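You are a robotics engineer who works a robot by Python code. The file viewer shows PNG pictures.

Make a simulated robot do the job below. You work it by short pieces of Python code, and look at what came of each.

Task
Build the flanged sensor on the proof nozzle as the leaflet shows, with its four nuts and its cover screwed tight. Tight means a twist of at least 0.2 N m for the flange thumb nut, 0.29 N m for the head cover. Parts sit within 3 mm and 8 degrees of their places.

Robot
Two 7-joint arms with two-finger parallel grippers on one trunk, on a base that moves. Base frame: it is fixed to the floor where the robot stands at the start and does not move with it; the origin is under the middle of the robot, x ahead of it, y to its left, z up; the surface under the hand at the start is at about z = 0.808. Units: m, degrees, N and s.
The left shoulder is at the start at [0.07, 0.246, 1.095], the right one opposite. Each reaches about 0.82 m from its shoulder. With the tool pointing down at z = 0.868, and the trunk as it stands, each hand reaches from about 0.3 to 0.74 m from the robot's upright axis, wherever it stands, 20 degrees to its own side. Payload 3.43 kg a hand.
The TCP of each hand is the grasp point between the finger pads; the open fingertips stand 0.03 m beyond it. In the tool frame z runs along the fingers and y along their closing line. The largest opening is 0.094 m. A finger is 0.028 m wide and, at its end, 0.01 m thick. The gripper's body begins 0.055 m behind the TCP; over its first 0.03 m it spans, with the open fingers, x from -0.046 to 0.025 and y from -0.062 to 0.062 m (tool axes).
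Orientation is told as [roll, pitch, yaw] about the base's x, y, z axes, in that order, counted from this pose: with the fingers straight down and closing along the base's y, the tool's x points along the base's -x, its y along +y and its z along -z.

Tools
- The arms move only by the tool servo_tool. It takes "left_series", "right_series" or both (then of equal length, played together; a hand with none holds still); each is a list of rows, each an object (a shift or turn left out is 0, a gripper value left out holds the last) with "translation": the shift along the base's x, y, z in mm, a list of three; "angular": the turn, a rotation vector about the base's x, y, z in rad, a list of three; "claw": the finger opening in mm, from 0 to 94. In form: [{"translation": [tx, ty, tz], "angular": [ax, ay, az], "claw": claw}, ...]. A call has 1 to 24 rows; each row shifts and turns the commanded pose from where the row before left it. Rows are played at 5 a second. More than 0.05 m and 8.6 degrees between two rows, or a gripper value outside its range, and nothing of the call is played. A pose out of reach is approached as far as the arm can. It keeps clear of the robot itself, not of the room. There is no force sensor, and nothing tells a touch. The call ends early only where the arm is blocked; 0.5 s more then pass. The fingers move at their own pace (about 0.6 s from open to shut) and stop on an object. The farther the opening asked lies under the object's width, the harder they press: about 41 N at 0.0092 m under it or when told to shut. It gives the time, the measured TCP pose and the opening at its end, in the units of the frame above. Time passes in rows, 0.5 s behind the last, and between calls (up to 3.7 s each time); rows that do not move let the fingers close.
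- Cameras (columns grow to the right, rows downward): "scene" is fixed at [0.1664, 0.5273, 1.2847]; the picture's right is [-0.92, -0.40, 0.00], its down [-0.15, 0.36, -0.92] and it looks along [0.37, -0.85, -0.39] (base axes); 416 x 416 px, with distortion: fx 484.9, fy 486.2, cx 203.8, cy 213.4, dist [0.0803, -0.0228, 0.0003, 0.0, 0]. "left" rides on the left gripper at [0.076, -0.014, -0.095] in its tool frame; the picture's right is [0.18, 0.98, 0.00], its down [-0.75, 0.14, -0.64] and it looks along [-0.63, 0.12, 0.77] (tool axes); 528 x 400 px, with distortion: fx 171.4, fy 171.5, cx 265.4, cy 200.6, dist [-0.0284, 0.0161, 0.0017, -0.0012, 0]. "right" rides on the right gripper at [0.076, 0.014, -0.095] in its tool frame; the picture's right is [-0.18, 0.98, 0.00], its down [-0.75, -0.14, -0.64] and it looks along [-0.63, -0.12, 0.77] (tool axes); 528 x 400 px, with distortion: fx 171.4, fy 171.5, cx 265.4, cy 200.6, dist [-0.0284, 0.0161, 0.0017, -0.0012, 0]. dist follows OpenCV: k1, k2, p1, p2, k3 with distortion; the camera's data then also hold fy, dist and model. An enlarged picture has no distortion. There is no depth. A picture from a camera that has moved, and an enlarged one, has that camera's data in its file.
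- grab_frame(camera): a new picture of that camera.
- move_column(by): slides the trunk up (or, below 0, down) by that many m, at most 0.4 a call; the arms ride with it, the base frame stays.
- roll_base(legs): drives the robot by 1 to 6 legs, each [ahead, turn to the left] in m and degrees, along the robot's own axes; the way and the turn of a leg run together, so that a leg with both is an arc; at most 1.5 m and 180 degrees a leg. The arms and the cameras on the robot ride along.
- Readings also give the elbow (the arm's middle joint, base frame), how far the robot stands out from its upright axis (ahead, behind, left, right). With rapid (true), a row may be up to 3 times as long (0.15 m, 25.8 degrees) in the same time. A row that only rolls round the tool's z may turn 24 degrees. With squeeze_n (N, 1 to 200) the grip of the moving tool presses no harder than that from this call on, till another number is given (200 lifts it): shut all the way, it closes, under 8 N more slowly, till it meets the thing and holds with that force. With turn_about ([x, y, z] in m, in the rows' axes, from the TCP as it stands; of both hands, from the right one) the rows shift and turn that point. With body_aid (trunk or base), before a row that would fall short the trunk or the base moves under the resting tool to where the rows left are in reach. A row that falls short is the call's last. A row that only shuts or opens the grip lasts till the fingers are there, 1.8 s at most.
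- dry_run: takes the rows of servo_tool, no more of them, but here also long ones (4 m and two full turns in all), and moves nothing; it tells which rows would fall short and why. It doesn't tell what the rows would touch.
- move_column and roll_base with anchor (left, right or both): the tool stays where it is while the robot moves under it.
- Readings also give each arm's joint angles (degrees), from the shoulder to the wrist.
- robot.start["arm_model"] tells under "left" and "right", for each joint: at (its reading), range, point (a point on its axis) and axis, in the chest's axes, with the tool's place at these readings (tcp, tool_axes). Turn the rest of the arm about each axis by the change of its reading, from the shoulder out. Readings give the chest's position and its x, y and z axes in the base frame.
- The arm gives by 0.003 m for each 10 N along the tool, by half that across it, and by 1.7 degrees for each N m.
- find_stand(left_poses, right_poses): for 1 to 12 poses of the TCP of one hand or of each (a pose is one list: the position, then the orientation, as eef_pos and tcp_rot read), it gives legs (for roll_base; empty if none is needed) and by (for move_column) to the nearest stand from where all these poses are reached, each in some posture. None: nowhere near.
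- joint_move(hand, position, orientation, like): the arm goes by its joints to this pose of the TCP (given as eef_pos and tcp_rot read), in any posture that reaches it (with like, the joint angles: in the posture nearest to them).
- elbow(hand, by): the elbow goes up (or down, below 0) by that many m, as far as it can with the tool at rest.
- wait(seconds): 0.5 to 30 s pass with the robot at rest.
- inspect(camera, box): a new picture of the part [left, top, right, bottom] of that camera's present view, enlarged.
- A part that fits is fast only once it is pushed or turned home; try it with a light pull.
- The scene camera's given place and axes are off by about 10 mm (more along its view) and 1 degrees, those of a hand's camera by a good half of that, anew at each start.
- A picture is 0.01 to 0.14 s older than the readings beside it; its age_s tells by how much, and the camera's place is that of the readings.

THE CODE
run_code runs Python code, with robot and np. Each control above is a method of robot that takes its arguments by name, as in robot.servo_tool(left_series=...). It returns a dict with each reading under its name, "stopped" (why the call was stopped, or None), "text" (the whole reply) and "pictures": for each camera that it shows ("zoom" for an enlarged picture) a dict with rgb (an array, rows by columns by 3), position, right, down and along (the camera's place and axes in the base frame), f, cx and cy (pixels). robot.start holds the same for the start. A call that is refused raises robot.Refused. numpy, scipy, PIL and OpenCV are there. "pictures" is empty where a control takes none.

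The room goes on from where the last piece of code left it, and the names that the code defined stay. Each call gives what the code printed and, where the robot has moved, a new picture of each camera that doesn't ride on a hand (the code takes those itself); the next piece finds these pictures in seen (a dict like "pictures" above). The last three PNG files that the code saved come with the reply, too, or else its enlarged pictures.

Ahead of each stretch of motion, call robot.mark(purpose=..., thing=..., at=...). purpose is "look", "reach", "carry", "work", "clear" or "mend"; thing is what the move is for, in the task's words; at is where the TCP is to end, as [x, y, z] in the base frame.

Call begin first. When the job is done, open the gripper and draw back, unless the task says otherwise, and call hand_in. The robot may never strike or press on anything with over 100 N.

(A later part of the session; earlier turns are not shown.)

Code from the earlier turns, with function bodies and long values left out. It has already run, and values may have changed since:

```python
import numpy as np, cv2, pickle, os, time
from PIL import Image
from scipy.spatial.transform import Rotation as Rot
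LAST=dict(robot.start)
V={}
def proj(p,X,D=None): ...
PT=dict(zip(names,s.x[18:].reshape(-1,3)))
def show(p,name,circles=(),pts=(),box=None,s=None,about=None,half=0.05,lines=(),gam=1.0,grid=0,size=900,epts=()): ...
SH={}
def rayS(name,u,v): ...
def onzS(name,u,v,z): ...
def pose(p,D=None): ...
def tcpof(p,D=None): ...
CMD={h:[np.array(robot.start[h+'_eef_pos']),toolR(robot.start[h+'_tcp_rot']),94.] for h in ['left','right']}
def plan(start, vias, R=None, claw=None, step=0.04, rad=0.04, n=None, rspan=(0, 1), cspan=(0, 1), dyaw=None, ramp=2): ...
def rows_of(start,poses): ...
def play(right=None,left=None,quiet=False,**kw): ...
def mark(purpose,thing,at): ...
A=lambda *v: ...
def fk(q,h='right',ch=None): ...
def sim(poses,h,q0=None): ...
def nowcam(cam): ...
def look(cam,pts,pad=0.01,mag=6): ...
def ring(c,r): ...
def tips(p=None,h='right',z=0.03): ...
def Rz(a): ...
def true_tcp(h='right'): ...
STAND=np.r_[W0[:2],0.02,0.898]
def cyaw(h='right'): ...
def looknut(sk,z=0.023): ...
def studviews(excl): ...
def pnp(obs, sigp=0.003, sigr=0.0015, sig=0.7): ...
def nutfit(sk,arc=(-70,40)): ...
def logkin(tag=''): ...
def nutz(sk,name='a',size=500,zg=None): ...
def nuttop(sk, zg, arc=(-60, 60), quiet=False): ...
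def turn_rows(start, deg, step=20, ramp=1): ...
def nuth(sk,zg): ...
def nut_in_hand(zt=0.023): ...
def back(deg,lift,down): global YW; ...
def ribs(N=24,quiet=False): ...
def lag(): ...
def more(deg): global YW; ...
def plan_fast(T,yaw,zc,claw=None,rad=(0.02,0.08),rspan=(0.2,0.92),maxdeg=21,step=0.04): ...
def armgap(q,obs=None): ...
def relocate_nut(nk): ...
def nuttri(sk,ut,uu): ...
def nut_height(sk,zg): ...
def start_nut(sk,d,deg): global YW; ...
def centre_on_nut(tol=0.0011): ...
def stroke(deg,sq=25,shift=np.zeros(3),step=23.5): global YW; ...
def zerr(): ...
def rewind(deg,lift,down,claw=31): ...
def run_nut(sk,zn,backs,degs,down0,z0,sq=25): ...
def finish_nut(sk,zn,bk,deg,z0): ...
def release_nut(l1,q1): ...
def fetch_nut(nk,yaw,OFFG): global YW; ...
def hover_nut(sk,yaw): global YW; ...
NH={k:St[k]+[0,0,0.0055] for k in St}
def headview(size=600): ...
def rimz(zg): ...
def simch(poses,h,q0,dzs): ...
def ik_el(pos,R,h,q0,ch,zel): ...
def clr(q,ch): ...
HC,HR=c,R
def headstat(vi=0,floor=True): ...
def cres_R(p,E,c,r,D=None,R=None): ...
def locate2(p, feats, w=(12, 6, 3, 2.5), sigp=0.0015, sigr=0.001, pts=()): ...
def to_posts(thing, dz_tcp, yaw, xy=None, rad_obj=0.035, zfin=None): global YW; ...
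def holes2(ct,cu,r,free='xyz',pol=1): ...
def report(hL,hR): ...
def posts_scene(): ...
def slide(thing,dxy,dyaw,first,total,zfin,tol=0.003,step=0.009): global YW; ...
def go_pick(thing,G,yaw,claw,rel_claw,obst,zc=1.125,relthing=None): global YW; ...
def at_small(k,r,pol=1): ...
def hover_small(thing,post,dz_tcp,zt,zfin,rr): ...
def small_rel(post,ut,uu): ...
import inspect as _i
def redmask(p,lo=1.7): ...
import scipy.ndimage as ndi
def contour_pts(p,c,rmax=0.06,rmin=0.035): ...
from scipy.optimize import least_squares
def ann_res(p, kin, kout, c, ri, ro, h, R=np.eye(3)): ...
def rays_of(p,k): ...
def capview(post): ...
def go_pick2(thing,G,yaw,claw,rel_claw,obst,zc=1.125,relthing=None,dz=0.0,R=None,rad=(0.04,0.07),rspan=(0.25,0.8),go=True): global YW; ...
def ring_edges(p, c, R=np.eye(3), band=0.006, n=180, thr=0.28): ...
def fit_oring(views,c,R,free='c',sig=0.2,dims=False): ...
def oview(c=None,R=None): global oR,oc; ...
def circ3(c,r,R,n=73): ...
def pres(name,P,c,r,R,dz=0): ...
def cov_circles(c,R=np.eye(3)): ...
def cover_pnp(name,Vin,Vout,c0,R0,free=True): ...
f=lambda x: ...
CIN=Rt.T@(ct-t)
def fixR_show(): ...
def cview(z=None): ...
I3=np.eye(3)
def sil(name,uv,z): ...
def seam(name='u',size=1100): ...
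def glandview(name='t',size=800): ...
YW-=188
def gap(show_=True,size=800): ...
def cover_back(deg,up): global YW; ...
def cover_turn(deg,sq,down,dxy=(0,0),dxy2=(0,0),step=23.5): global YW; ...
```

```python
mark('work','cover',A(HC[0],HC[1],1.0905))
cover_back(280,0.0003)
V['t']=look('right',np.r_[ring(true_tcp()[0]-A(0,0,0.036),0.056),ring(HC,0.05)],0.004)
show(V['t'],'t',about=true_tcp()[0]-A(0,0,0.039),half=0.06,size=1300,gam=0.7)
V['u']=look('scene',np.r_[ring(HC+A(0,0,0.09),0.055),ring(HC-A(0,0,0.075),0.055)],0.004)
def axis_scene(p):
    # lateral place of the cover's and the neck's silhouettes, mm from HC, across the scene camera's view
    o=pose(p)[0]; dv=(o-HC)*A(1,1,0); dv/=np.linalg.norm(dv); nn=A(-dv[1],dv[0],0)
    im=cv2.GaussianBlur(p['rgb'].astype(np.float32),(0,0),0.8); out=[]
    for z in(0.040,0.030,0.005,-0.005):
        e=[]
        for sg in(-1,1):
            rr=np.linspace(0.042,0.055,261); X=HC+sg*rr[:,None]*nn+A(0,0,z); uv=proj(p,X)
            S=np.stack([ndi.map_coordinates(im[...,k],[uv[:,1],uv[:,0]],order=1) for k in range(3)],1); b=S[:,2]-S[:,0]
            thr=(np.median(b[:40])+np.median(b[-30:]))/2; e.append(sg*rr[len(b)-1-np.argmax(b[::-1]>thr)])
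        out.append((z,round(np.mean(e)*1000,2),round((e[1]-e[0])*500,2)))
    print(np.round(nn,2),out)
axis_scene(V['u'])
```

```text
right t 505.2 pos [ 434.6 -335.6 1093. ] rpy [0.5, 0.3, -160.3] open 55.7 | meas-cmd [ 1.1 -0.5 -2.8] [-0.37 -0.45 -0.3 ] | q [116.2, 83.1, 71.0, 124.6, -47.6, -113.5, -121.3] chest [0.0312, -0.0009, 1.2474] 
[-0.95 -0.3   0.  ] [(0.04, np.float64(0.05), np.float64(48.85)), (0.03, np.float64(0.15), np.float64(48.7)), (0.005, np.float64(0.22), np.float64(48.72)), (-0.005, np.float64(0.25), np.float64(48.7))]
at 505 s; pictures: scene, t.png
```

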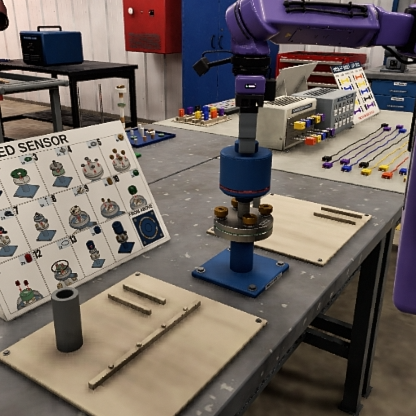

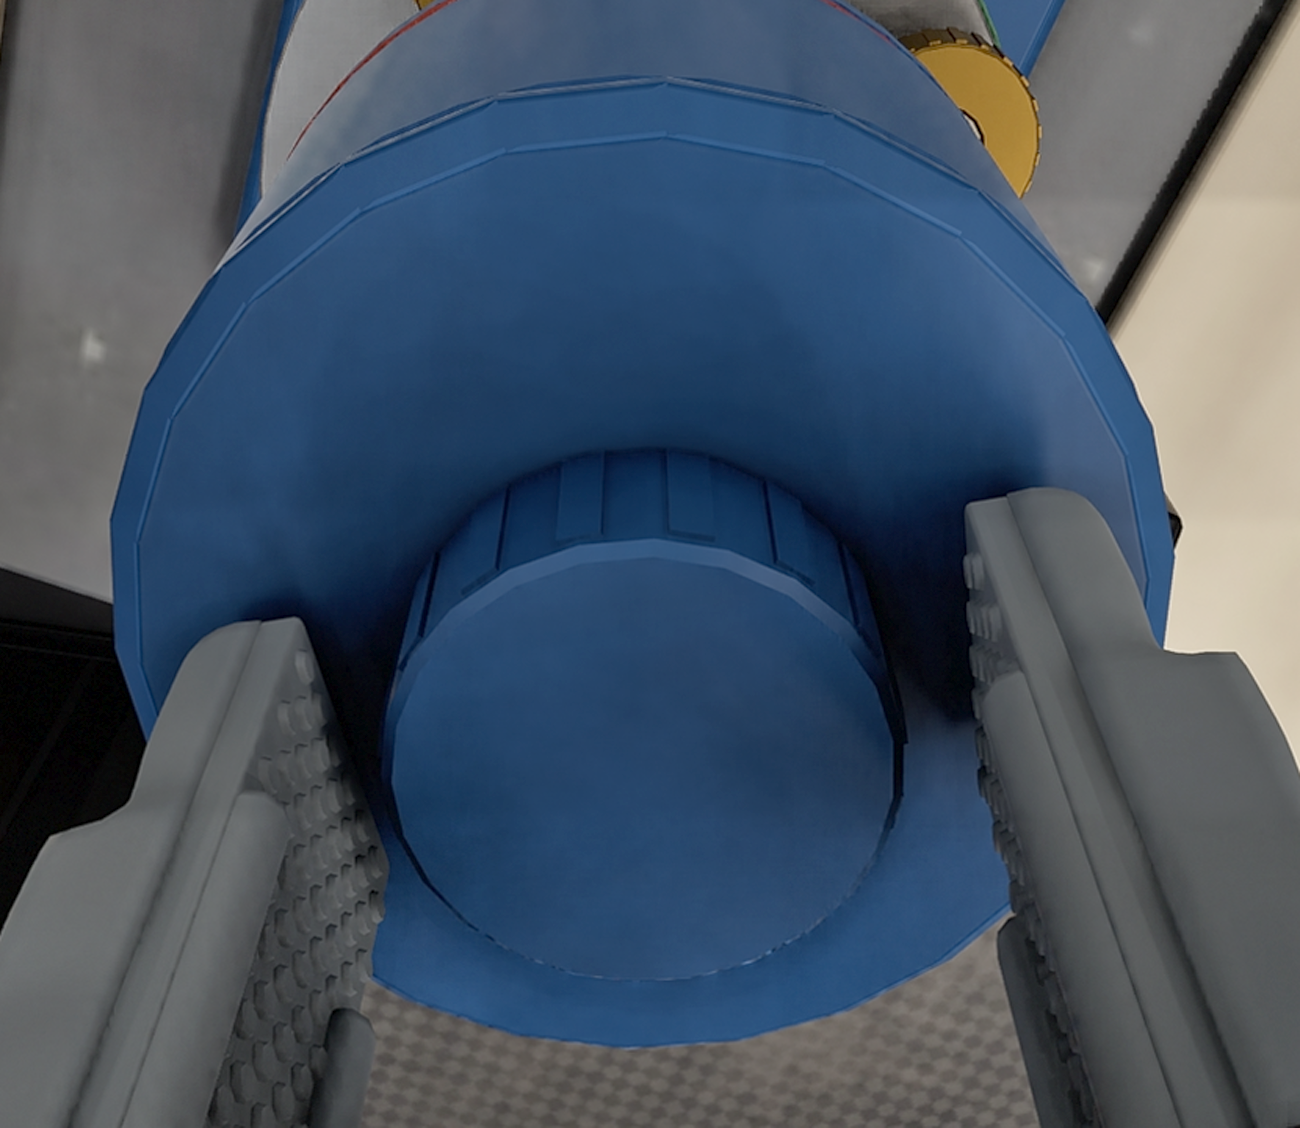

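```python
Vin={0:(666,135),1:(826,163),2:(962,233),3:(1065,336),4:(1126,455),-1:(505,151),-2:(360,211),-3:(247,304),-4:(173,418),-5:(138,543)}
Vout={0:(666,78),1:(833,112),2:(980,189),3:(1088,298),4:(1152,425),-1:(497,96),-2:(343,164),-3:(220,270),-4:(145,390),-5:(111,520),-6:(114,645)}
t,Rt=tcpof(V['t'])
ct,Rc,_=cover_pnp('t',Vin,Vout,t+Rt@CIN,np.eye(3),free=False)
print('in hand',np.round(Rt.T@(ct-t)*1000,2),np.degrees(Rt.T@Rc[:,2]),'world',np.round((ct-t)*1000,2),ct, np.degrees(-Rt[:2,2]))
```

```text
rms 0.1 dims [45.98  2.94] normal [-0.33 -0.16]
in hand [-2.12 -1.31 37.4 ] [ -0.054    0.5023 -57.2936] world [ -2.14   0.31 -37.42] [ 0.4331 -0.3351  1.0555] [-0.4459  0.3276]
at 505 s; pictures: none, as the robot has not moved
```

```python
p,R_,c_=CMD['right']; p=p+A(-0.0018,0.0003,-0.001)
ps=[(p,R_,50),(p,R_,0),(p-A(0,0,0.0015),R_,0)]; ps+=turn_rows(ps[-1],110,step=23.5,ramp=1); YW-=110
r=play(ps,squeeze_n=20); print('lag',lag(),'held',round((zerr()+0.003)*1000,1),YW)
def topview(name='t',size=1100):
    t,Rt=true_tcp(); gd=Rz(-101.9)@A(1,0,0); gp=np.r_[HC[:2],0.98]+gd*0.065
    V['t']=look('right',np.r_[ring(gp,0.035),ring(np.r_[HC[:2],0.92],0.062),ring(t-A(0,0,0.036),0.052),[PT['B1'],PT['B2'],PT['B3']]],0.006)
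    L=[[np.r_[HC[:2],0.9915]+gd*0.05,np.r_[HC[:2],0.9915]+gd*0.09]]+[circ3(NH[k],0.004,I3) for k in NH]
    return show(V['t'],name,about=HC+gd*0.03+A(0,0,0.02),half=0.085,size=size,gam=0.7,lines=L)
topview(); gap()
```

```text
right t 508.1 pos [ 433.6 -332.6 1091. ] rpy [0.2, 0.2, 89.7] open 43.1 | meas-cmd [ 1.9  2.2 -2.3] [-0.2  0.2 -0.3] | q [121.8, 82.6, 64.3, 124.6, -47.9, -112.0, -11.9] chest [0.0315, -0.0009, 1.2506] 
lag -0.36 held 0.7 90
cover bottom over shoulder (mm) [np.float64(3.85), np.float64(3.75), np.float64(3.8), np.float64(3.8), np.float64(4.0)] 3.84
at 508 s; pictures: scene, t.png, u.png
```

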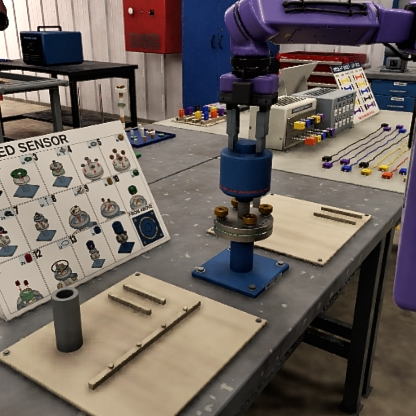

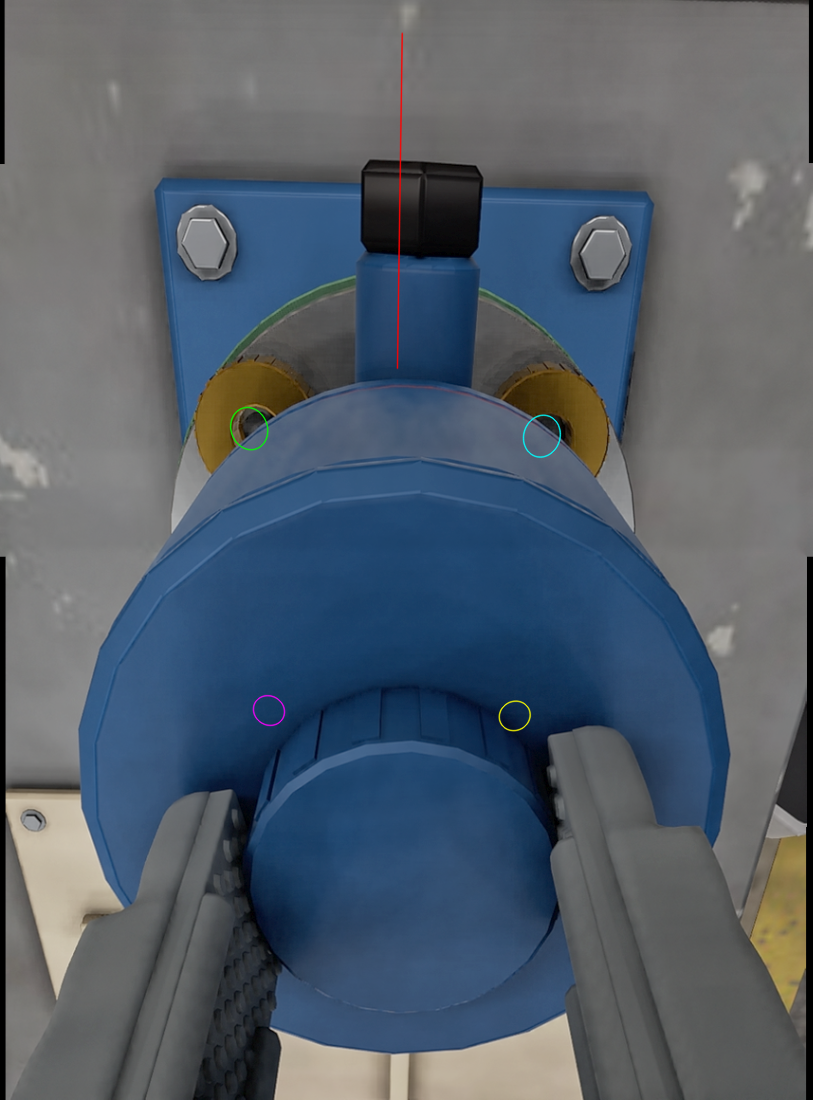

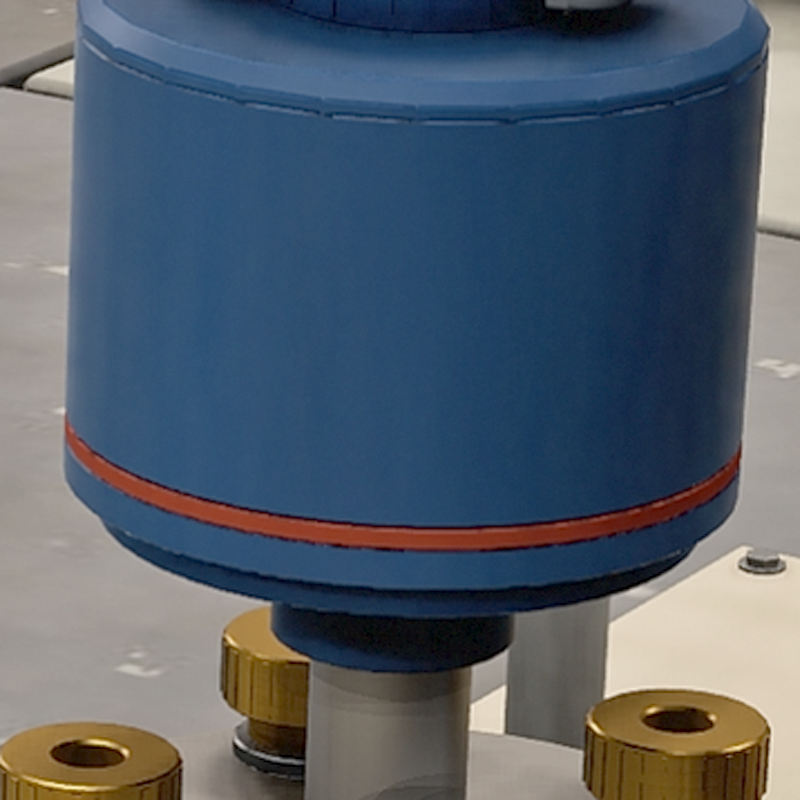

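```python
print({k:PT[k] for k in('B1','B2','B3')})
def gland_angle(name,bolts,ridge,verts=None):
    p=SH[name][0]; 
    # bolts: two bolt-head centres on the gland's side; ridge: two points on the top ridge of the gland nut
    zb=PT['B1'][2]; b=[onzS(name,*uv,zb) for uv in bolts]; mid=(b[0]+b[1])/2; u=(b[1]-b[0]); L=np.linalg.norm(u); u/=L; n=A(u[1],-u[0],0); n*=np.sign(n@(mid-HC))
    cen=mid-n*L/2
    out=[]
    for uv in ridge:
        g=onzS(name,*uv,0.9915)-cen; out.append((round(np.degrees(np.arctan2(n[0]*g[1]-n[1]*g[0],g[:2]@n[:2])),2),round(np.linalg.norm(g[:2])*1000,1)))
    print('bolt span',round(L*1000,1),'dir',round(np.degrees(np.arctan2(n[1],n[0])),2),'centre',np.round((cen-HC)[:2]*1000,1),'gland (deg ccw, mm)',out)
gland_angle('t',[(204,242),(603,254)],[(423,176),(420,254)])
def slip(name,v0):
    t,Rt=tcpof(SH[name][0]); o,d=rayS(name,*v0); ol=Rt.T@(o-t); dl=Rt.T@d; P=ol+dl*(0.0365-ol[2])/dl[2]; print('vertex in tool',np.round(P*1000,1),'angle',round(np.degrees(np.arctan2(P[1],P[0])),2))
slip('t',(420,491))
def ticks():
    # angle of the cover's seam corners in the scene picture
    return look('scene',ring(HC+A(0,0,0.052),0.052),0.008)
TK0=ticks(); show(TK0,'a',about=HC+A(0,0,0.05),half=0.055,size=1100,gam=0.6)
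```

```text
{'B1': array([ 0.3618, -0.3816,  0.8165]), 'B2': array([ 0.387 , -0.2631,  0.8162]), 'B3': array([ 0.5043, -0.2882,  0.8171])}
bolt span 119.3 dir -102.02 centre [-1.2  0. ] gland (deg ccw, mm) [(np.float64(-1.7), np.float64(74.4)), (np.float64(-1.83), np.float64(65.1))]
vertex in tool [44.3  9.8 36.5] angle 12.53
at 508 s; pictures: a.png
```

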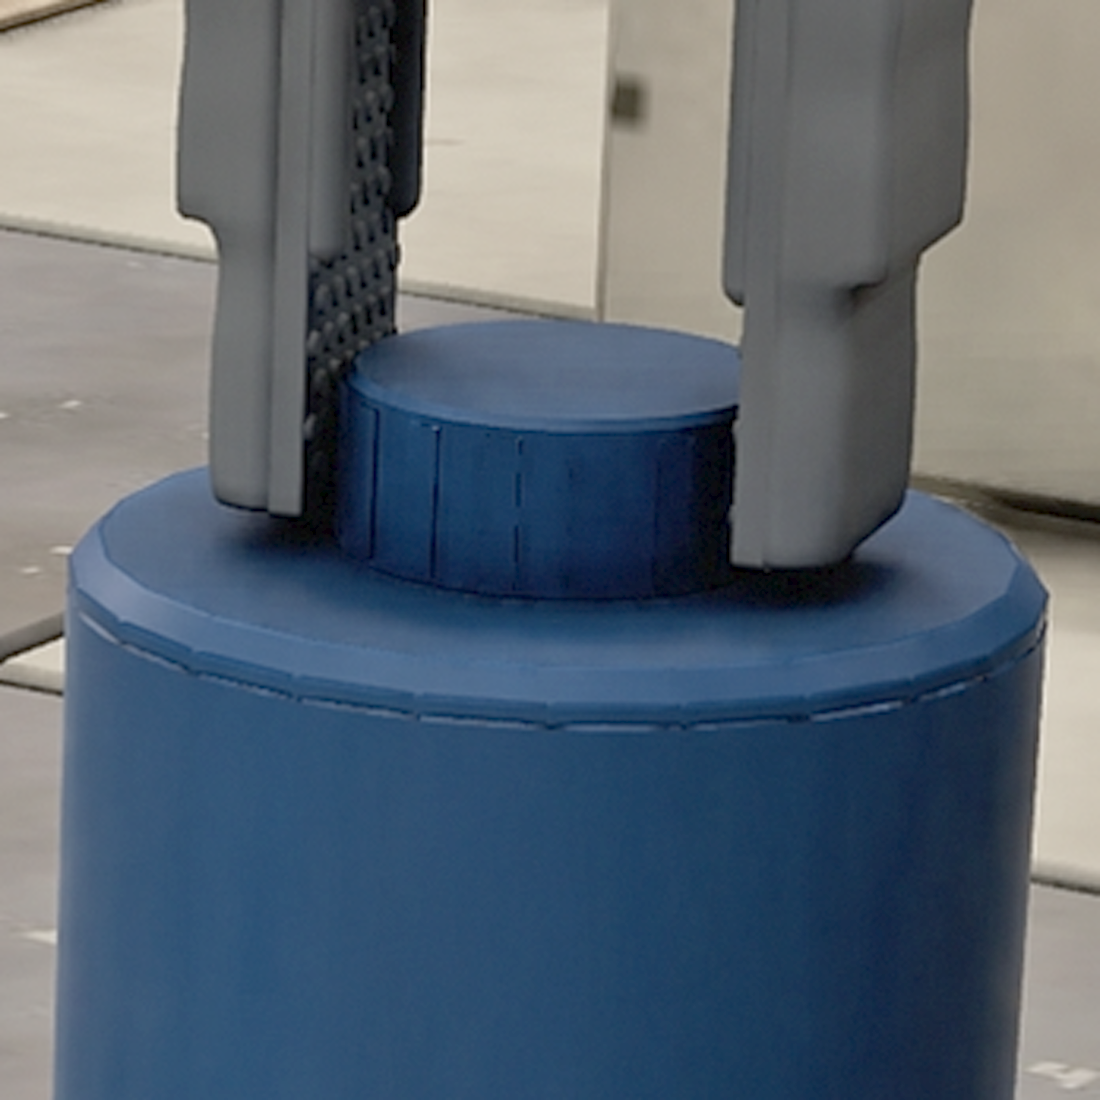

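```python
def gland_blob():
    gd=Rz(-101.9)@A(1,0,0); gp=np.r_[HC[:2],0.981]+gd*0.073
    p=look('right',ring(gp,0.03),0.004); xs=np.linspace(-0.028,0.028,113); X=np.stack(np.meshgrid(xs,xs),-1).reshape(-1,2); P=gp+np.c_[X,0*X[:,0]]
    uv=proj(p,P); im=p['rgb'].astype(np.float32); S=np.stack([ndi.map_coordinates(im[...,k],[uv[:,1],uv[:,0]],order=1,cval=255) for k in range(3)],1)
    m=((S.max(1)<55)&(S[:,2]-S[:,0]<12)).reshape(113,113); m=ndi.binary_fill_holes(ndi.binary_closing(m,iterations=3)); lb,n=ndi.label(m); k=1+np.argmax(ndi.sum(m,lb,range(1,n+1))); c=P[(lb==k).ravel()].mean(0)-HC
    return round(np.degrees(np.arctan2(c[1],c[0]))+101.9,1),int((lb==k).sum())
g0=gland_blob(); print(g0)
mark('work','cover',A(HC[0],HC[1],1.0905))
LAGS=[]
for i in range(7):
    r=play(turn_rows(CMD['right'],8,step=8.1,ramp=0),quiet=True); YW-=8
    l=lag(); g=gland_blob(); LAGS.append(l); print(YW,'lag',l,'gland',g,'held',round((zerr()+0.003)*1000,1),r['right_opening'],r['stopped'])
    if l>0.12 or g[0]<g0[0]-3: break
topview(); gap()
```

```text
(np.float64(-2.0), 1102)
82 lag -0.04 gland (np.float64(-2.3), 1092) held 0.7 0.0431 None
74 lag -0.38 gland (np.float64(-2.3), 1056) held 0.6 0.0431 None
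66 lag -0.05 gland (np.float64(-5.9), 1070) held 0.6 0.0431 None
cover bottom over shoulder (mm) [np.float64(3.75), np.float64(3.7), np.float64(3.75), np.float64(3.7), np.float64(3.75)] 3.73
at 511 s; pictures: scene, t.png, u.png
```

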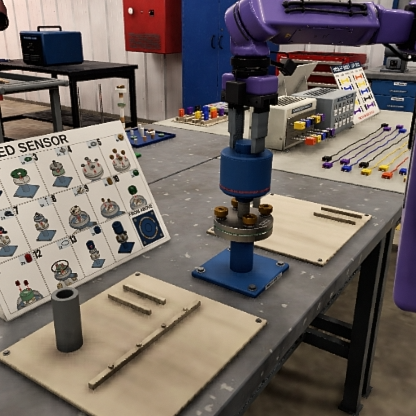

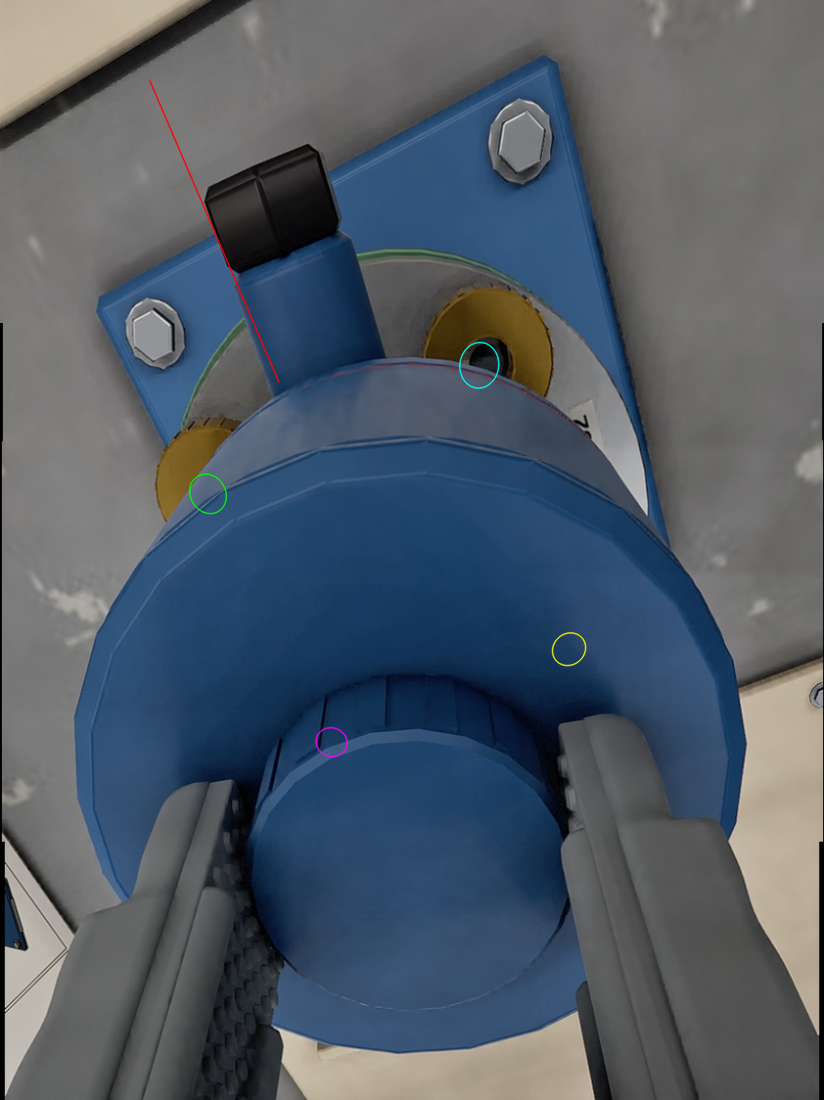

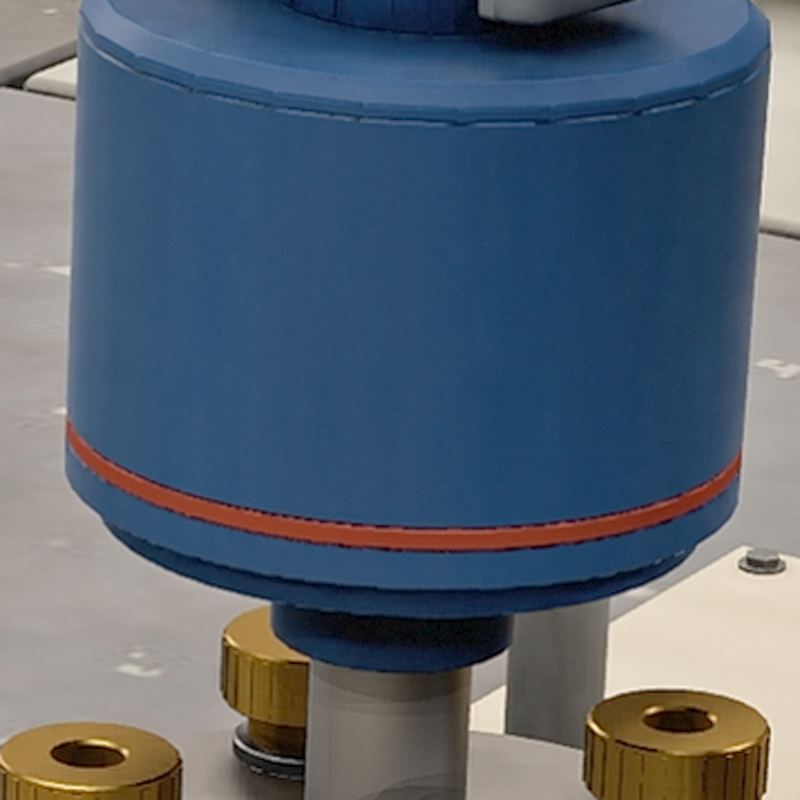

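```python
gland_angle('t',[(153,332),(520,141)],[(258,178),(279,255)]); slip('t',(427,471))
V['u']=look('scene',np.r_[ring(HC+A(0,0,0.0),0.07),ring(HC-A(0,0,0.11),0.07)],0.004)
ax=lambda z:A(HC[0]-0.0005,HC[1],z)
cs=[(ax(0.9895),0.049),(ax(0.9835),0.049),(ax(0.9765),0.043),(ax(0.954),0.018)]
show(V['u'],'u',about=ax(0.96),half=0.07,size=1400,gam=0.55,circles=cs+[(NH[k],0.0125) for k in NH])
print({k:LAST[k] for k in LAST if k.startswith('left')}); print(CMD['left']); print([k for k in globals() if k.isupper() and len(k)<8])
```

```text
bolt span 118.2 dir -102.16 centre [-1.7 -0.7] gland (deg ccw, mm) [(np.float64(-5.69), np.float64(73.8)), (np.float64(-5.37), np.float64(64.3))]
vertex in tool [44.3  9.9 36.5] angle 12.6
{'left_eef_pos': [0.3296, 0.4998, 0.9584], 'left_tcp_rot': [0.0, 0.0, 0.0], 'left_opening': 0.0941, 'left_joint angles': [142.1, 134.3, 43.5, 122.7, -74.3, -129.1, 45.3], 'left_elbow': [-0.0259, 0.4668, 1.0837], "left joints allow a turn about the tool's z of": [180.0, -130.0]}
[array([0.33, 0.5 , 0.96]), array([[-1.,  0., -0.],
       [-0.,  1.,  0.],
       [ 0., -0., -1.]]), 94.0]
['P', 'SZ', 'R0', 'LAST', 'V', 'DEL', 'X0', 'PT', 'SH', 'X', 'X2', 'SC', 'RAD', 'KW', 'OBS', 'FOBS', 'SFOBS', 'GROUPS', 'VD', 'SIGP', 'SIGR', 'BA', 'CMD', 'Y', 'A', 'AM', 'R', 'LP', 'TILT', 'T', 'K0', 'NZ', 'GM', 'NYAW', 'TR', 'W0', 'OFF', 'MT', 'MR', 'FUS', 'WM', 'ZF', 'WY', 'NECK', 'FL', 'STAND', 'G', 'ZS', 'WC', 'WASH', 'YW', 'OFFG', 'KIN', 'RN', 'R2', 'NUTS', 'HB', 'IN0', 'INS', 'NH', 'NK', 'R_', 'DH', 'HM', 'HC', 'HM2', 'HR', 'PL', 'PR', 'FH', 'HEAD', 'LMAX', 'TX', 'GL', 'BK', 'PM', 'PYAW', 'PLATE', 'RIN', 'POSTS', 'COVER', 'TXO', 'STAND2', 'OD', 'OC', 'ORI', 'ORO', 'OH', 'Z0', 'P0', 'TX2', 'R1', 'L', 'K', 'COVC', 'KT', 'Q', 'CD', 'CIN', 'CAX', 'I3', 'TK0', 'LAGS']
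at 511 s; pictures: u.png
```

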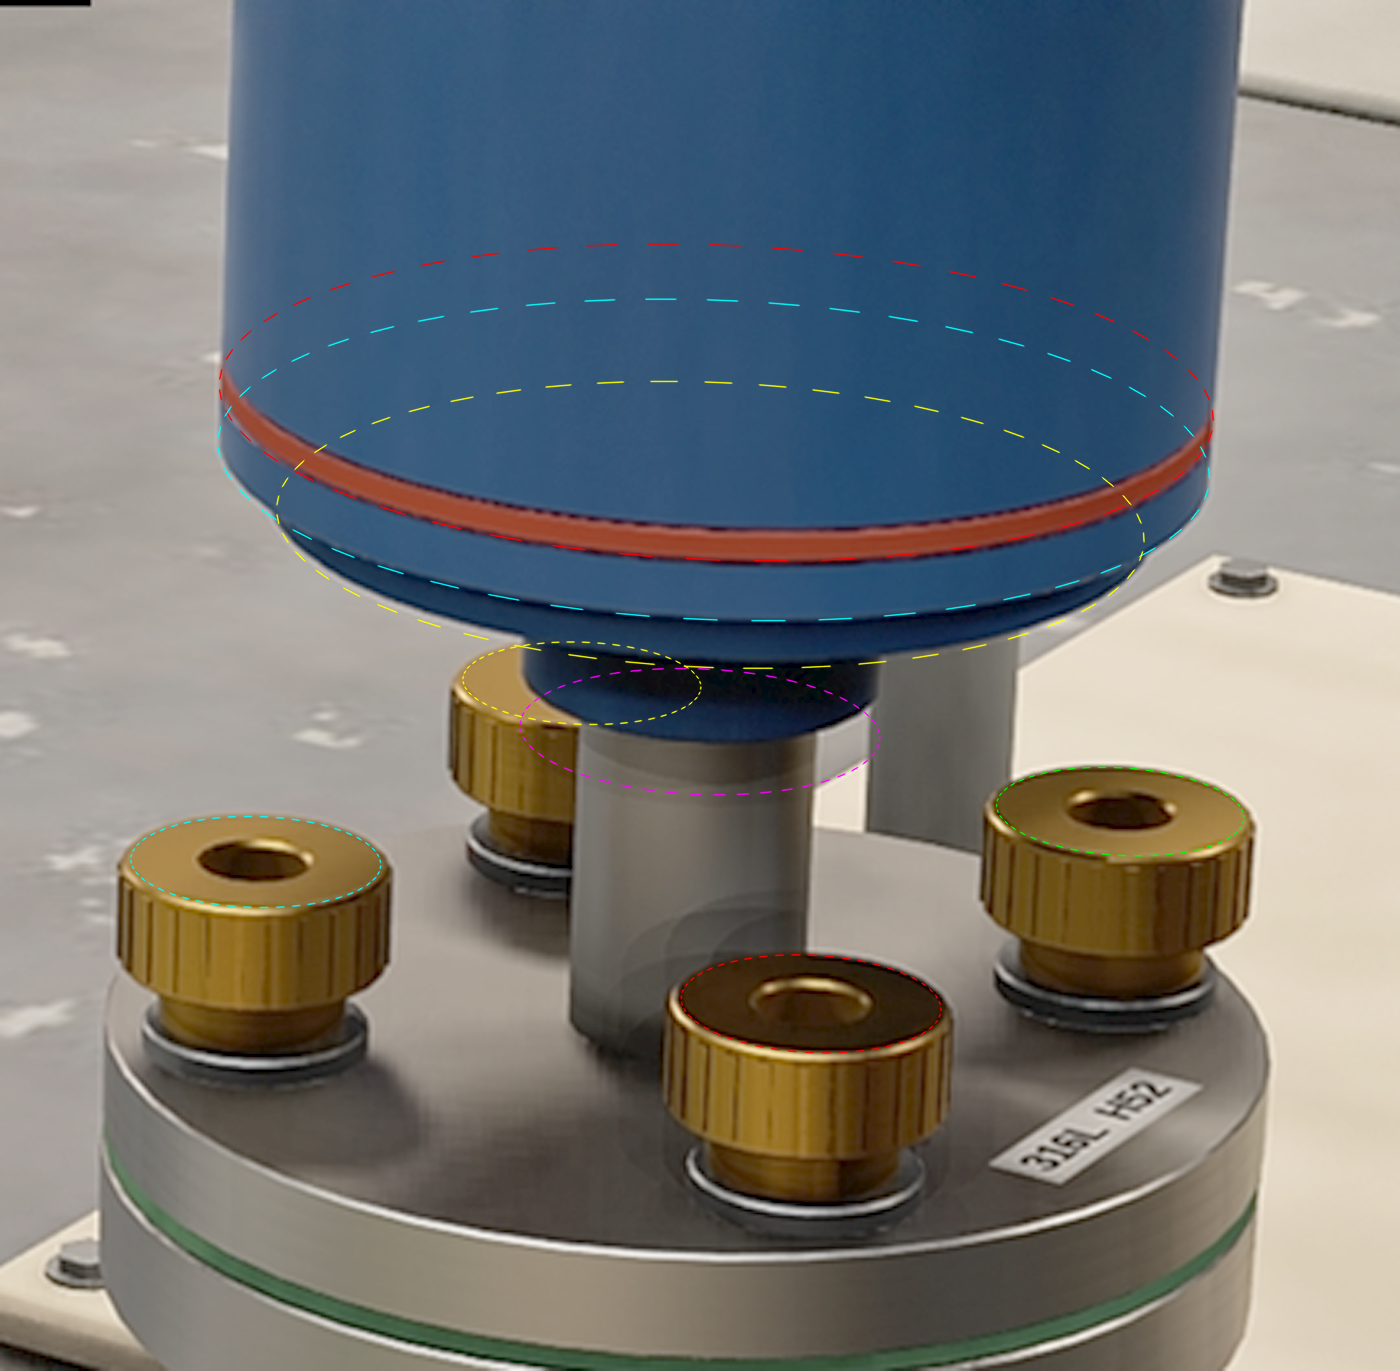

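```python
print(STAND, PT['wf'])
AX=A(HC[0]-0.0003,HC[1]-0.0003,0.959)
def Rside(az,up):
    z=A(np.cos(np.radians(az)),np.sin(np.radians(az)),0); x=A(0,0,1.0*up); return np.c_[x,np.cross(z,x),z]
stL=CMD['left']
for up in(-1,1):
  for az in(-57,):
    RL=Rside(az,up); d=RL[:,2]; pre=AX-d*0.11; fin=AX-d*0.018
    ang=np.degrees(Rot.from_matrix(RL@stL[1].T).magnitude())
    ps=plan(stL,[A(0.33,0.40,1.02),pre-d*0.12+A(0,0,0.03),pre],R=RL,claw=50,step=0.042,rad=[0.08,0.08],rspan=(0.05,0.85),ramp=3)
    ps+=plan(ps[-1],[fin],step=0.03)
    Q=sim(ps,'left'); print(up,az,'turn',round(ang),len(ps),'err',round(max(q[1] for q in Q),4)); print(np.round([q[0] for q in Q][::4]+[Q[-1][0]]))
    sel=ps[2::3]+[ps[-1]]
    print(robot.dry_run(left_series=rows_of(stL,sel))['text'])
```

```text
[0.6047 0.008  0.02   0.898 ] [0.6047 0.008  0.9083]
-1 -57 turn 103 28 err 261.8156
[[ 141.  134.   45.  124.  -73. -130.   47.]
 [ 147.  146.   42.  144.  -65. -136.   55.]
 [ 145.  147.   22.  144.  -79.  -94.   20.]
 [ 141.  146.  -29.  144. -164.  -24.   10.]
 [ 170.  147.  -57.  129. -164.   -8.   -3.]
 [ 170.  147.  -58.  126. -164.   -3.   -8.]
 [ 170.  147.  -58.  126. -164.   -4.   -7.]
 [ 170.  147.  -57.  126. -164.   -4.   -7.]]
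left hand would fall short: row 2, 3, 4, 5, 6, 7, 8, 9, 10 (row 2: joint 4 at its end (1 is at the shoulder); short by 0.022 m and 3.0 degrees; another posture of the arm reaches the last pose; with body_aid the robot looks for a place from which the rows are in reach)
1 -57 turn 141 31 err 261.8273
[[ 141.  134.   45.  124.  -73. -130.   47.]
 [ 133.  121.   48.  132.  -49. -126.   77.]
 [ 138.  116.   32.  138.  -48.  -98.   95.]
 [ 153.  126.   -2.  143.  -69.  -68.  109.]
 [ 158.  147.  -36.  138. -110.  -37.  124.]
 [ 170.  147.  -58.  127. -164.   -3.  172.]
 [ 170.  147.  -58.  126. -164.   -3.  172.]
 [ 170.  147.  -57.  126. -163.   -4.  172.]
 [ 170.  147.  -57.  126. -163.   -4.  172.]]
left hand would fall short: row 6, 7, 8, 9, 10, 11 (row 6: joint 1, 2 at its end (1 is at the shoulder); short by 0.013 m and 3.0 degrees; another posture of the arm reaches the last pose; with body_aid the robot looks for a place from which the rows are in reach)
at 511 s; pictures: scene
```

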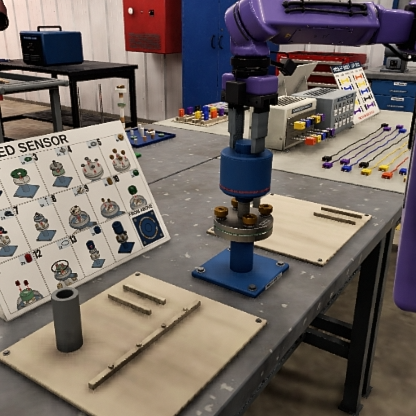

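```python
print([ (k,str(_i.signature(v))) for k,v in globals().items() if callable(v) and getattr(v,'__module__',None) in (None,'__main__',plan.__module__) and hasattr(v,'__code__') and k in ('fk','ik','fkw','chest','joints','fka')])
am=robot.start['arm_model']
def chestT():
    return np.array(LAST['chest position']),np.array(LAST['chest axes']).T
def FK(q,h,pts=False):
    m=am[h]; R=np.eye(3); t=np.zeros(3); J=[]
    for a,p,ax_,qi in zip(m['at'],m['point'],m['axis'],q):
        p=np.array(p); ax_=np.array(ax_); J.append(R@p+t); Ri=Rot.from_rotvec(ax_/np.linalg.norm(ax_)*np.radians(qi-a)).as_matrix()
        t=t+R@(p-Ri@p); R=R@Ri
    c,C=chestT(); P=c+C@(R@np.array(m['tcp'])+t); RR=C@R@np.array(m['tool_axes']).T
    return (P,RR,np.array([c+C@j for j in J])) if pts else (P,RR)
qL=np.array(LAST['left_joint angles']); P_,R__,J=FK(qL,'left',True); print(P_,R__,J)
RG=np.array(am['left']['range'])
def IK(p,R,q0,w=0.002,qref=None):
    qref=q0 if qref is None else qref
    def f(q):
        P,RR=FK(q,'left'); return np.r_[(P-p)*1000,np.degrees(Rot.from_matrix(RR@R.T).as_rotvec())*3,w*(q-qref)]
    s=least_squares(f,np.clip(q0,RG[:,0]+8.1,RG[:,1]-8.1),bounds=(RG[:,0]+8,RG[:,1]-8)); return s.x,np.linalg.norm(s.fun[:6])
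rng=np.random.default_rng(0)
for up in(-1,1):
    RL=Rside(-57,up); fin=AX-RL[:,2]*0.018; sols=[]
    for i in range(40):
        q,e=IK(fin,RL,rng.uniform(RG[:,0],RG[:,1]),w=0.003,qref=qL)
        if e<0.5 and not any(np.abs(q-s).max()<12 for s in sols): sols.append(q)
    for q in sorted(sols,key=lambda q:np.linalg.norm(q-qL)): print(up,np.round(q),round(np.linalg.norm(q-qL)),'elbow',np.round(FK(q,'left',True)[2][3],3),'wrist',np.round(FK(q,'left',True)[2][5],3))
```

```text
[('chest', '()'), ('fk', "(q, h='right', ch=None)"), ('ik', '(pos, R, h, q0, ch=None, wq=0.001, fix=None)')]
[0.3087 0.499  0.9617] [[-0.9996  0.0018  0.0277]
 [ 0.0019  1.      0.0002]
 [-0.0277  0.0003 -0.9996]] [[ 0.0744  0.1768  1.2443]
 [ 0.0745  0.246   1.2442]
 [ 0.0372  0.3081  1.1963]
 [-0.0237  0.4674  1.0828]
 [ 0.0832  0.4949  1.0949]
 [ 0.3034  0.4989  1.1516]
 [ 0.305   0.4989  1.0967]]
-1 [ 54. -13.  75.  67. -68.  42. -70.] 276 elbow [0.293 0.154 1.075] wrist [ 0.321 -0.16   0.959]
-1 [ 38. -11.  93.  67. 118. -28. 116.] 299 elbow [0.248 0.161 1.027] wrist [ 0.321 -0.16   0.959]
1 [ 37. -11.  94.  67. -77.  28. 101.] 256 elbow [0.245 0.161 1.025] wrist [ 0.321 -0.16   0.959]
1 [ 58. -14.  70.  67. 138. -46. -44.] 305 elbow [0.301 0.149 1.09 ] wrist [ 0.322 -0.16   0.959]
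at 511 s; pictures: none, as the robot has not moved
```

```python
print(fk(qL,'left')[0])
def sweep(qa,qb,n=11):
    for s in np.linspace(0,1,n):
        q=qa+(qb-qa)*s; P_,R__,J=FK(q,'left',True); camp=P_+R__@A(0.076,-0.014,-0.095)
        print(round(s,2),'tcp',np.round(P_,2),'z',np.round(R__[:,2],2),'cam',np.round(camp,2),'elb',np.round(J[3],2),'wr',np.round(J[5],2))
SOL={}
for up,q0 in((-1,[54,-13,75,67,-68,42,-70]),(1,[37,-11,94,67,-77,28,101])):
    RL=Rside(-57,up); pre=AX-RL[:,2]*0.13
    q,e=IK(pre,RL,np.array(q0,float),w=0.003,qref=qL); SOL[up]=q; print(up,np.round(q),e); sweep(qL,q)
```

```text
[0.3087 0.499  0.9617]
-1 [ 47.   8.  77.  96. -70.  49. -87.] 0.001602055015239289
0.0 tcp [0.31 0.5  0.96] z [ 0.03  0.   -1.  ] cam [0.23 0.49 1.05] elb [-0.02  0.47  1.08] wr [0.3  0.5  1.15]
0.1 tcp [0.34 0.5  0.97] z [ 0.08 -0.02 -1.  ] cam [0.26 0.5  1.06] elb [-0.01  0.5   1.14] wr [0.32 0.5  1.16]
0.2 tcp [0.39 0.47 0.98] z [ 0.15 -0.06 -0.99] cam [0.3  0.49 1.06] elb [0.02 0.53 1.19] wr [0.36 0.48 1.17]
0.3 tcp [0.43 0.43 0.98] z [ 0.23 -0.14 -0.96] cam [0.34 0.47 1.05] elb [0.07 0.54 1.22] wr [0.39 0.45 1.16]
0.4 tcp [0.48 0.35 0.96] z [ 0.28 -0.27 -0.92] cam [0.39 0.42 1.02] elb [0.13 0.53 1.24] wr [0.42 0.4  1.13]
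0.5 tcp [0.5  0.26 0.94] z [ 0.31 -0.45 -0.84] cam [0.43 0.35 0.98] elb [0.19 0.51 1.24] wr [0.45 0.34 1.1 ]
0.6 tcp [0.51 0.15 0.92] z [ 0.31 -0.63 -0.71] cam [0.45 0.26 0.93] elb [0.25 0.48 1.22] wr [0.45 0.27 1.05]
0.7 tcp [0.49 0.04 0.91] z [ 0.31 -0.79 -0.53] cam [0.44 0.15 0.89] elb [0.29 0.44 1.18] wr [0.43 0.19 1.01]
0.8 tcp [ 0.45 -0.07  0.91] z [ 0.33 -0.89 -0.32] cam [0.41 0.04 0.87] elb [0.31 0.38 1.13] wr [0.39 0.1  0.97]
0.9 tcp [ 0.41 -0.16  0.93] z [ 0.41 -0.9  -0.12] cam [ 0.36 -0.07  0.86] elb [0.3  0.32 1.08] wr [0.33 0.01 0.95]
1.0 tcp [ 0.36 -0.23  0.96] z [ 0.54 -0.84 -0.  ] cam [ 0.3  -0.15  0.88] elb [0.28 0.26 1.04] wr [ 0.26 -0.07  0.96]
1 [ 29.  10.  94.  96. -71.  32.  84.] 0.0009392394328353413
0.0 tcp [0.31 0.5  0.96] z [ 0.03  0.   -1.  ] cam [0.23 0.49 1.05] elb [-0.02  0.47  1.08] wr [0.3  0.5  1.15]
0.1 tcp [0.33 0.51 0.97] z [ 0.06  0.01 -1.  ] cam [0.25 0.48 1.07] elb [-0.01  0.5   1.14] wr [0.32 0.5  1.16]
0.2 tcp [0.37 0.49 0.98] z [ 0.11 -0.01 -0.99] cam [0.29 0.46 1.07] elb [0.02 0.53 1.19] wr [0.35 0.49 1.17]
0.3 tcp [0.42 0.44 0.97] z [ 0.17 -0.08 -0.98] cam [0.34 0.41 1.06] elb [0.07 0.54 1.23] wr [0.39 0.46 1.16]
0.4 tcp [0.46 0.36 0.95] z [ 0.21 -0.22 -0.95] cam [0.37 0.35 1.03] elb [0.13 0.53 1.24] wr [0.42 0.41 1.13]
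0.5 tcp [0.48 0.26 0.92] z [ 0.22 -0.41 -0.88] cam [0.4  0.26 1.  ] elb [0.19 0.51 1.22] wr [0.44 0.34 1.09]
0.6 tcp [0.48 0.14 0.89] z [ 0.2  -0.62 -0.76] cam [0.4  0.16 0.98] elb [0.24 0.48 1.19] wr [0.44 0.26 1.04]
0.7 tcp [0.45 0.02 0.88] z [ 0.2  -0.81 -0.56] cam [0.38 0.06 0.97] elb [0.27 0.44 1.14] wr [0.42 0.18 0.99]
0.8 tcp [ 0.42 -0.08  0.9 ] z [ 0.24 -0.92 -0.32] cam [ 0.36 -0.03  0.99] elb [0.27 0.39 1.08] wr [0.37 0.09 0.96]
0.9 tcp [ 0.39 -0.17  0.93] z [ 0.36 -0.93 -0.11] cam [ 0.34 -0.09  1.01] elb [0.25 0.33 1.03] wr [0.32 0.01 0.95]
1.0 tcp [ 0.36 -0.23  0.96] z [ 0.54 -0.84 -0.  ] cam [ 0.32 -0.14  1.04] elb [0.22 0.27 0.99] wr [ 0.26 -0.07  0.96]
at 511 s; pictures: none, as the robot has not moved
```

```python
pr=robot.grab_frame(camera='right')['pictures']['right']; pl=robot.grab_frame(camera='left')['pictures']['left']
def mk(p,X):
    R=np.c_[p['right'],p['down'],p['along']]; y=(np.atleast_2d(X)-np.array(p['position']))@R; return np.c_[p['cx']+p['f']*y[:,0]/y[:,2],p['cy']+p['f']*y[:,1]/y[:,2],y[:,2]]
print(mk(pr,[A(0.168,0.52,z) for z in(1.288,1.1,0.9,0.5,0)]))
im=np.hstack([pr['rgb'],pl['rgb']]); Image.fromarray(cv2.resize(im,None,fx=1.5,fy=1.5,interpolation=cv2.INTER_CUBIC)).save('a.png')
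sc_=nowcam('scene')
for nm,uv,z in(('leaflet near bottom',(5,320),0.80),('leaflet far bottom',(170,238),0.80),('bench edge a',(185,415),0.795),('bench edge b',(395,222),0.795),('tube foot',(70,345),0.804)):
    R=np.c_[sc_['right'],sc_['down'],sc_['along']]; d=R@A((uv[0]-sc_['cx'])/sc_['f'],(uv[1]-sc_['cy'])/sc_['f'],1); o=np.array(sc_['position']); print(nm,np.round(o+d*(z-o[2])/d[2],3))
```

```text
[[636.342  489.5606   0.3248]
 [521.9649 356.6865   0.4694]
 [458.5298 282.9926   0.6231]
 [394.5396 208.6539   0.9306]
 [356.6361 164.6207   1.3149]]
leaflet near bottom [0.747 0.033 0.8  ]
leaflet far bottom [ 0.636 -0.361  0.8  ]
bench edge a [0.38  0.095 0.795]
bench edge b [ 0.169 -0.675  0.795]
tube foot [0.601 0.047 0.804]
at 511 s; pictures: a.png
```

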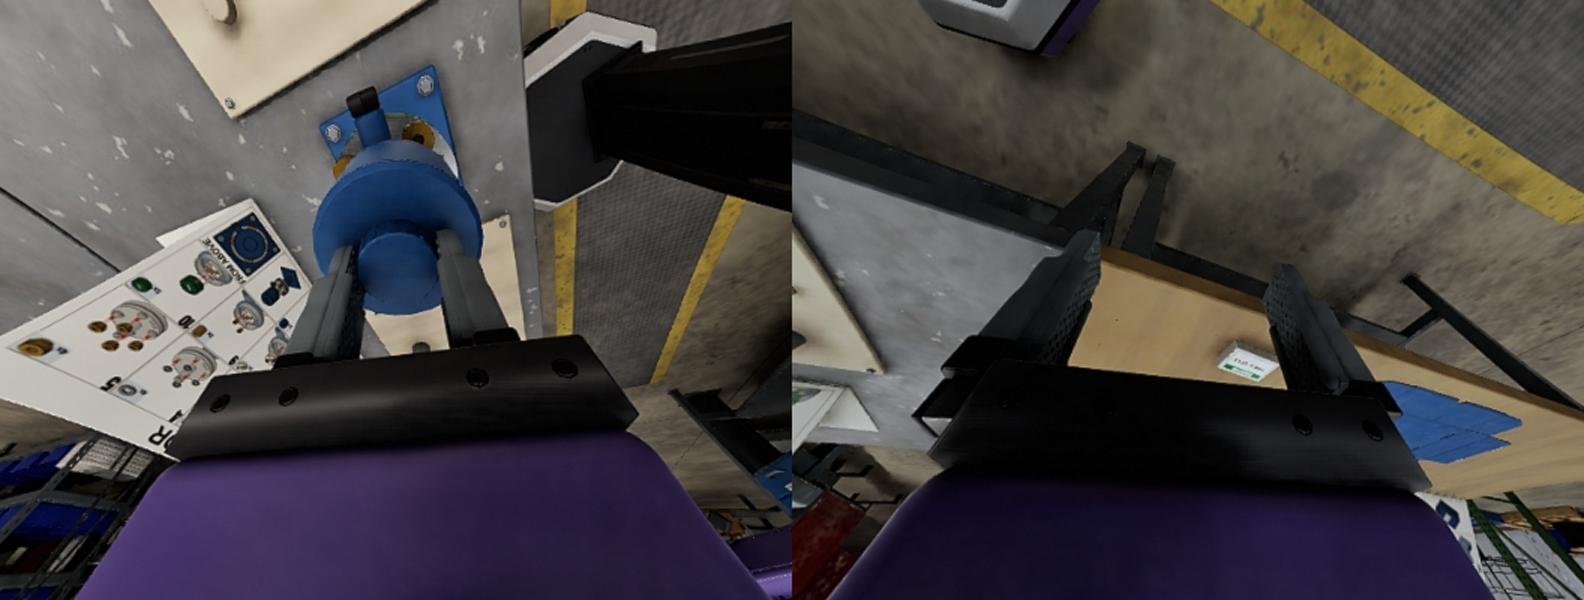

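```python
CAMP=A(0.168,0.52,1.288)
def segd(a,b,x):
    s=np.clip((x-a)@(b-a)/((b-a)@(b-a)),0,1); return np.linalg.norm(a+s*(b-a)-x)
def rate(qa,qb):
    dc=9;zl=9;dev=0;xm=0; Pa=FK(qa,'left')[0]; Pb=FK(qb,'left')[0]
    for s in np.linspace(0,1,25):
        P_,R__,J=FK(qa+(qb-qa)*s,'left',True); dc=min(dc,segd(J[1],J[3],CAMP),segd(J[3],J[5],CAMP)); zl=min(zl,P_[2]); dev=max(dev,segd(Pa,Pb,P_)); xm=max(xm,P_[0])
    return round(dc,3),round(zl,3),round(dev,3),round(xm,3)
res=[]
for T1,pitch,az in(((0.36,-0.15,1.0),10,-60),((0.38,-0.05,1.0),25,-62),((0.38,0.05,1.0),40,-65),((0.38,0.15,1.0),50,-70),((0.36,-0.19,0.99),0,-60)):
    RL=Rside(az,1); R1=Rot.from_rotvec(RL[:,1]*np.radians(-pitch)).as_matrix()@RL
    assert R1[2,2]<=1e-9
    for q1 in(-5,10,25,40):
        def f(q):
            P_,RR=FK(q,'left'); return np.r_[(P_-T1)*1000,np.degrees(Rot.from_matrix(RR@R1.T).as_rotvec())*3,0.3*(q[0]-q1)]
        s=least_squares(f,A(q1,25,100,100,-70,0,80),bounds=(RG[:,0]+8,RG[:,1]-8)); q=s.x
        print(T1,pitch,np.round(q),round(np.linalg.norm(s.fun[:6]),1),'elbow',np.round(FK(q,'left',True)[2][3],2),rate(qL,q)); res.append((T1,R1,q))
```

```text
(0.36, -0.15, 1.0) 10 [ -5.  10. 129. 119.   8.  34. -23.] 0.0 elbow [0.07 0.27 0.95] (np.float64(0.066), np.float64(0.962), np.float64(0.067), np.float64(0.393))
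(0.36, -0.15, 1.0) 10 [ 10.  19. 117. 119.  -8.  32.  10.] 0.0 elbow [0.14 0.31 0.97] (np.float64(0.066), np.float64(0.962), np.float64(0.076), np.float64(0.405))
(0.36, -0.15, 1.0) 10 [ 25.  24. 105. 119. -24.  34.  37.] 0.0 elbow [0.2  0.34 1.  ] (np.float64(0.063), np.float64(0.962), np.float64(0.091), np.float64(0.422))
(0.36, -0.15, 1.0) 10 [ 40.  26.  92. 119. -35.  39.  58.] 0.0 elbow [0.25 0.35 1.04] (np.float64(0.057), np.float64(0.962), np.float64(0.107), np.float64(0.439))
(0.38, -0.05, 1.0) 25 [ -1.  24. 139. 131.  16.  58. -28.] 0.1 elbow [0.09 0.34 0.97] (np.float64(0.065), np.float64(0.962), np.float64(0.11), np.float64(0.435))
(0.38, -0.05, 1.0) 25 [ 10.  33. 130. 131.  16.  51. -12.] 0.0 elbow [0.14 0.38 1.  ] (np.float64(0.066), np.float64(0.962), np.float64(0.109), np.float64(0.436))
(0.38, -0.05, 1.0) 25 [ 25.  41. 117. 131.  12.  44.   7.] 0.0 elbow [0.19 0.42 1.04] (np.float64(0.067), np.float64(0.962), np.float64(0.109), np.float64(0.437))
(0.38, -0.05, 1.0) 25 [ 40.  45. 103. 131.   7.  40.  25.] 0.0 elbow [0.22 0.43 1.08] (np.float64(0.065), np.float64(0.962), np.float64(0.108), np.float64(0.437))
(0.38, 0.05, 1.0) 40 [ 15.  51. 139. 136.  39.  63. -24.] 9.0 elbow [0.15 0.46 1.06] (np.float64(0.063), np.float64(0.962), np.float64(0.185), np.float64(0.491))
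(0.38, 0.05, 1.0) 40 [ 15.  51. 139. 136.  39.  63. -24.] 9.0 elbow [0.15 0.46 1.06] (np.float64(0.063), np.float64(0.962), np.float64(0.186), np.float64(0.491))
(0.38, 0.05, 1.0) 40 [ 25.  57. 129. 136.  42.  56. -17.] 9.0 elbow [0.17 0.47 1.09] (np.float64(0.065), np.float64(0.962), np.float64(0.184), np.float64(0.487))
(0.38, 0.05, 1.0) 40 [ 40.  61. 114. 136.  45.  48.  -8.] 9.0 elbow [0.19 0.49 1.13] (np.float64(0.067), np.float64(0.962), np.float64(0.182), np.float64(0.481))
(0.38, 0.15, 1.0) 50 [ 22.  76. 139. 136.  68.  58. -38.] 6.7 elbow [0.13 0.52 1.17] (np.float64(0.059), np.float64(0.962), np.float64(0.227), np.float64(0.511))
(0.38, 0.15, 1.0) 50 [ 22.  76. 139. 136.  68.  58. -38.] 6.7 elbow [0.13 0.52 1.17] (np.float64(0.059), np.float64(0.962), np.float64(0.227), np.float64(0.511))
(0.38, 0.15, 1.0) 50 [ 34.  81. 125. 136. -77. -49. 164.] 13.3 elbow [0.13 0.53 1.2 ] (np.float64(0.065), np.float64(0.962), np.float64(0.071), np.float64(0.399))
(0.38, 0.15, 1.0) 50 [ 47.  82. 112. 136. -77. -47. 164.] 12.6 elbow [0.13 0.53 1.21] (np.float64(0.069), np.float64(0.962), np.float64(0.066), np.float64(0.399))
(0.36, -0.19, 0.99) 0 [ -5.   4. 126. 108.  25.  15. -34.] 0.0 elbow [0.07 0.24 0.95] (np.float64(0.065), np.float64(0.962), np.float64(0.063), np.float64(0.389))
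(0.36, -0.19, 0.99) 0 [ 10.  13. 114. 108. -31.  15.  38.] 0.0 elbow [0.14 0.28 0.96] (np.float64(0.064), np.float64(0.928), np.float64(0.093), np.float64(0.417))
(0.36, -0.19, 0.99) 0 [ 25.  17. 101. 108. -56.  25.  70.] 0.0 elbow [0.2  0.3  0.99] (np.float64(0.06), np.float64(0.917), np.float64(0.124), np.float64(0.447))
(0.36, -0.19, 0.99) 0 [ 40.  18.  87. 108. -64.  37.  85.] 0.0 elbow [0.26 0.31 1.03] (np.float64(0.055), np.float64(0.927), np.float64(0.143), np.float64(0.47))
at 511 s; pictures: none, as the robot has not moved
```

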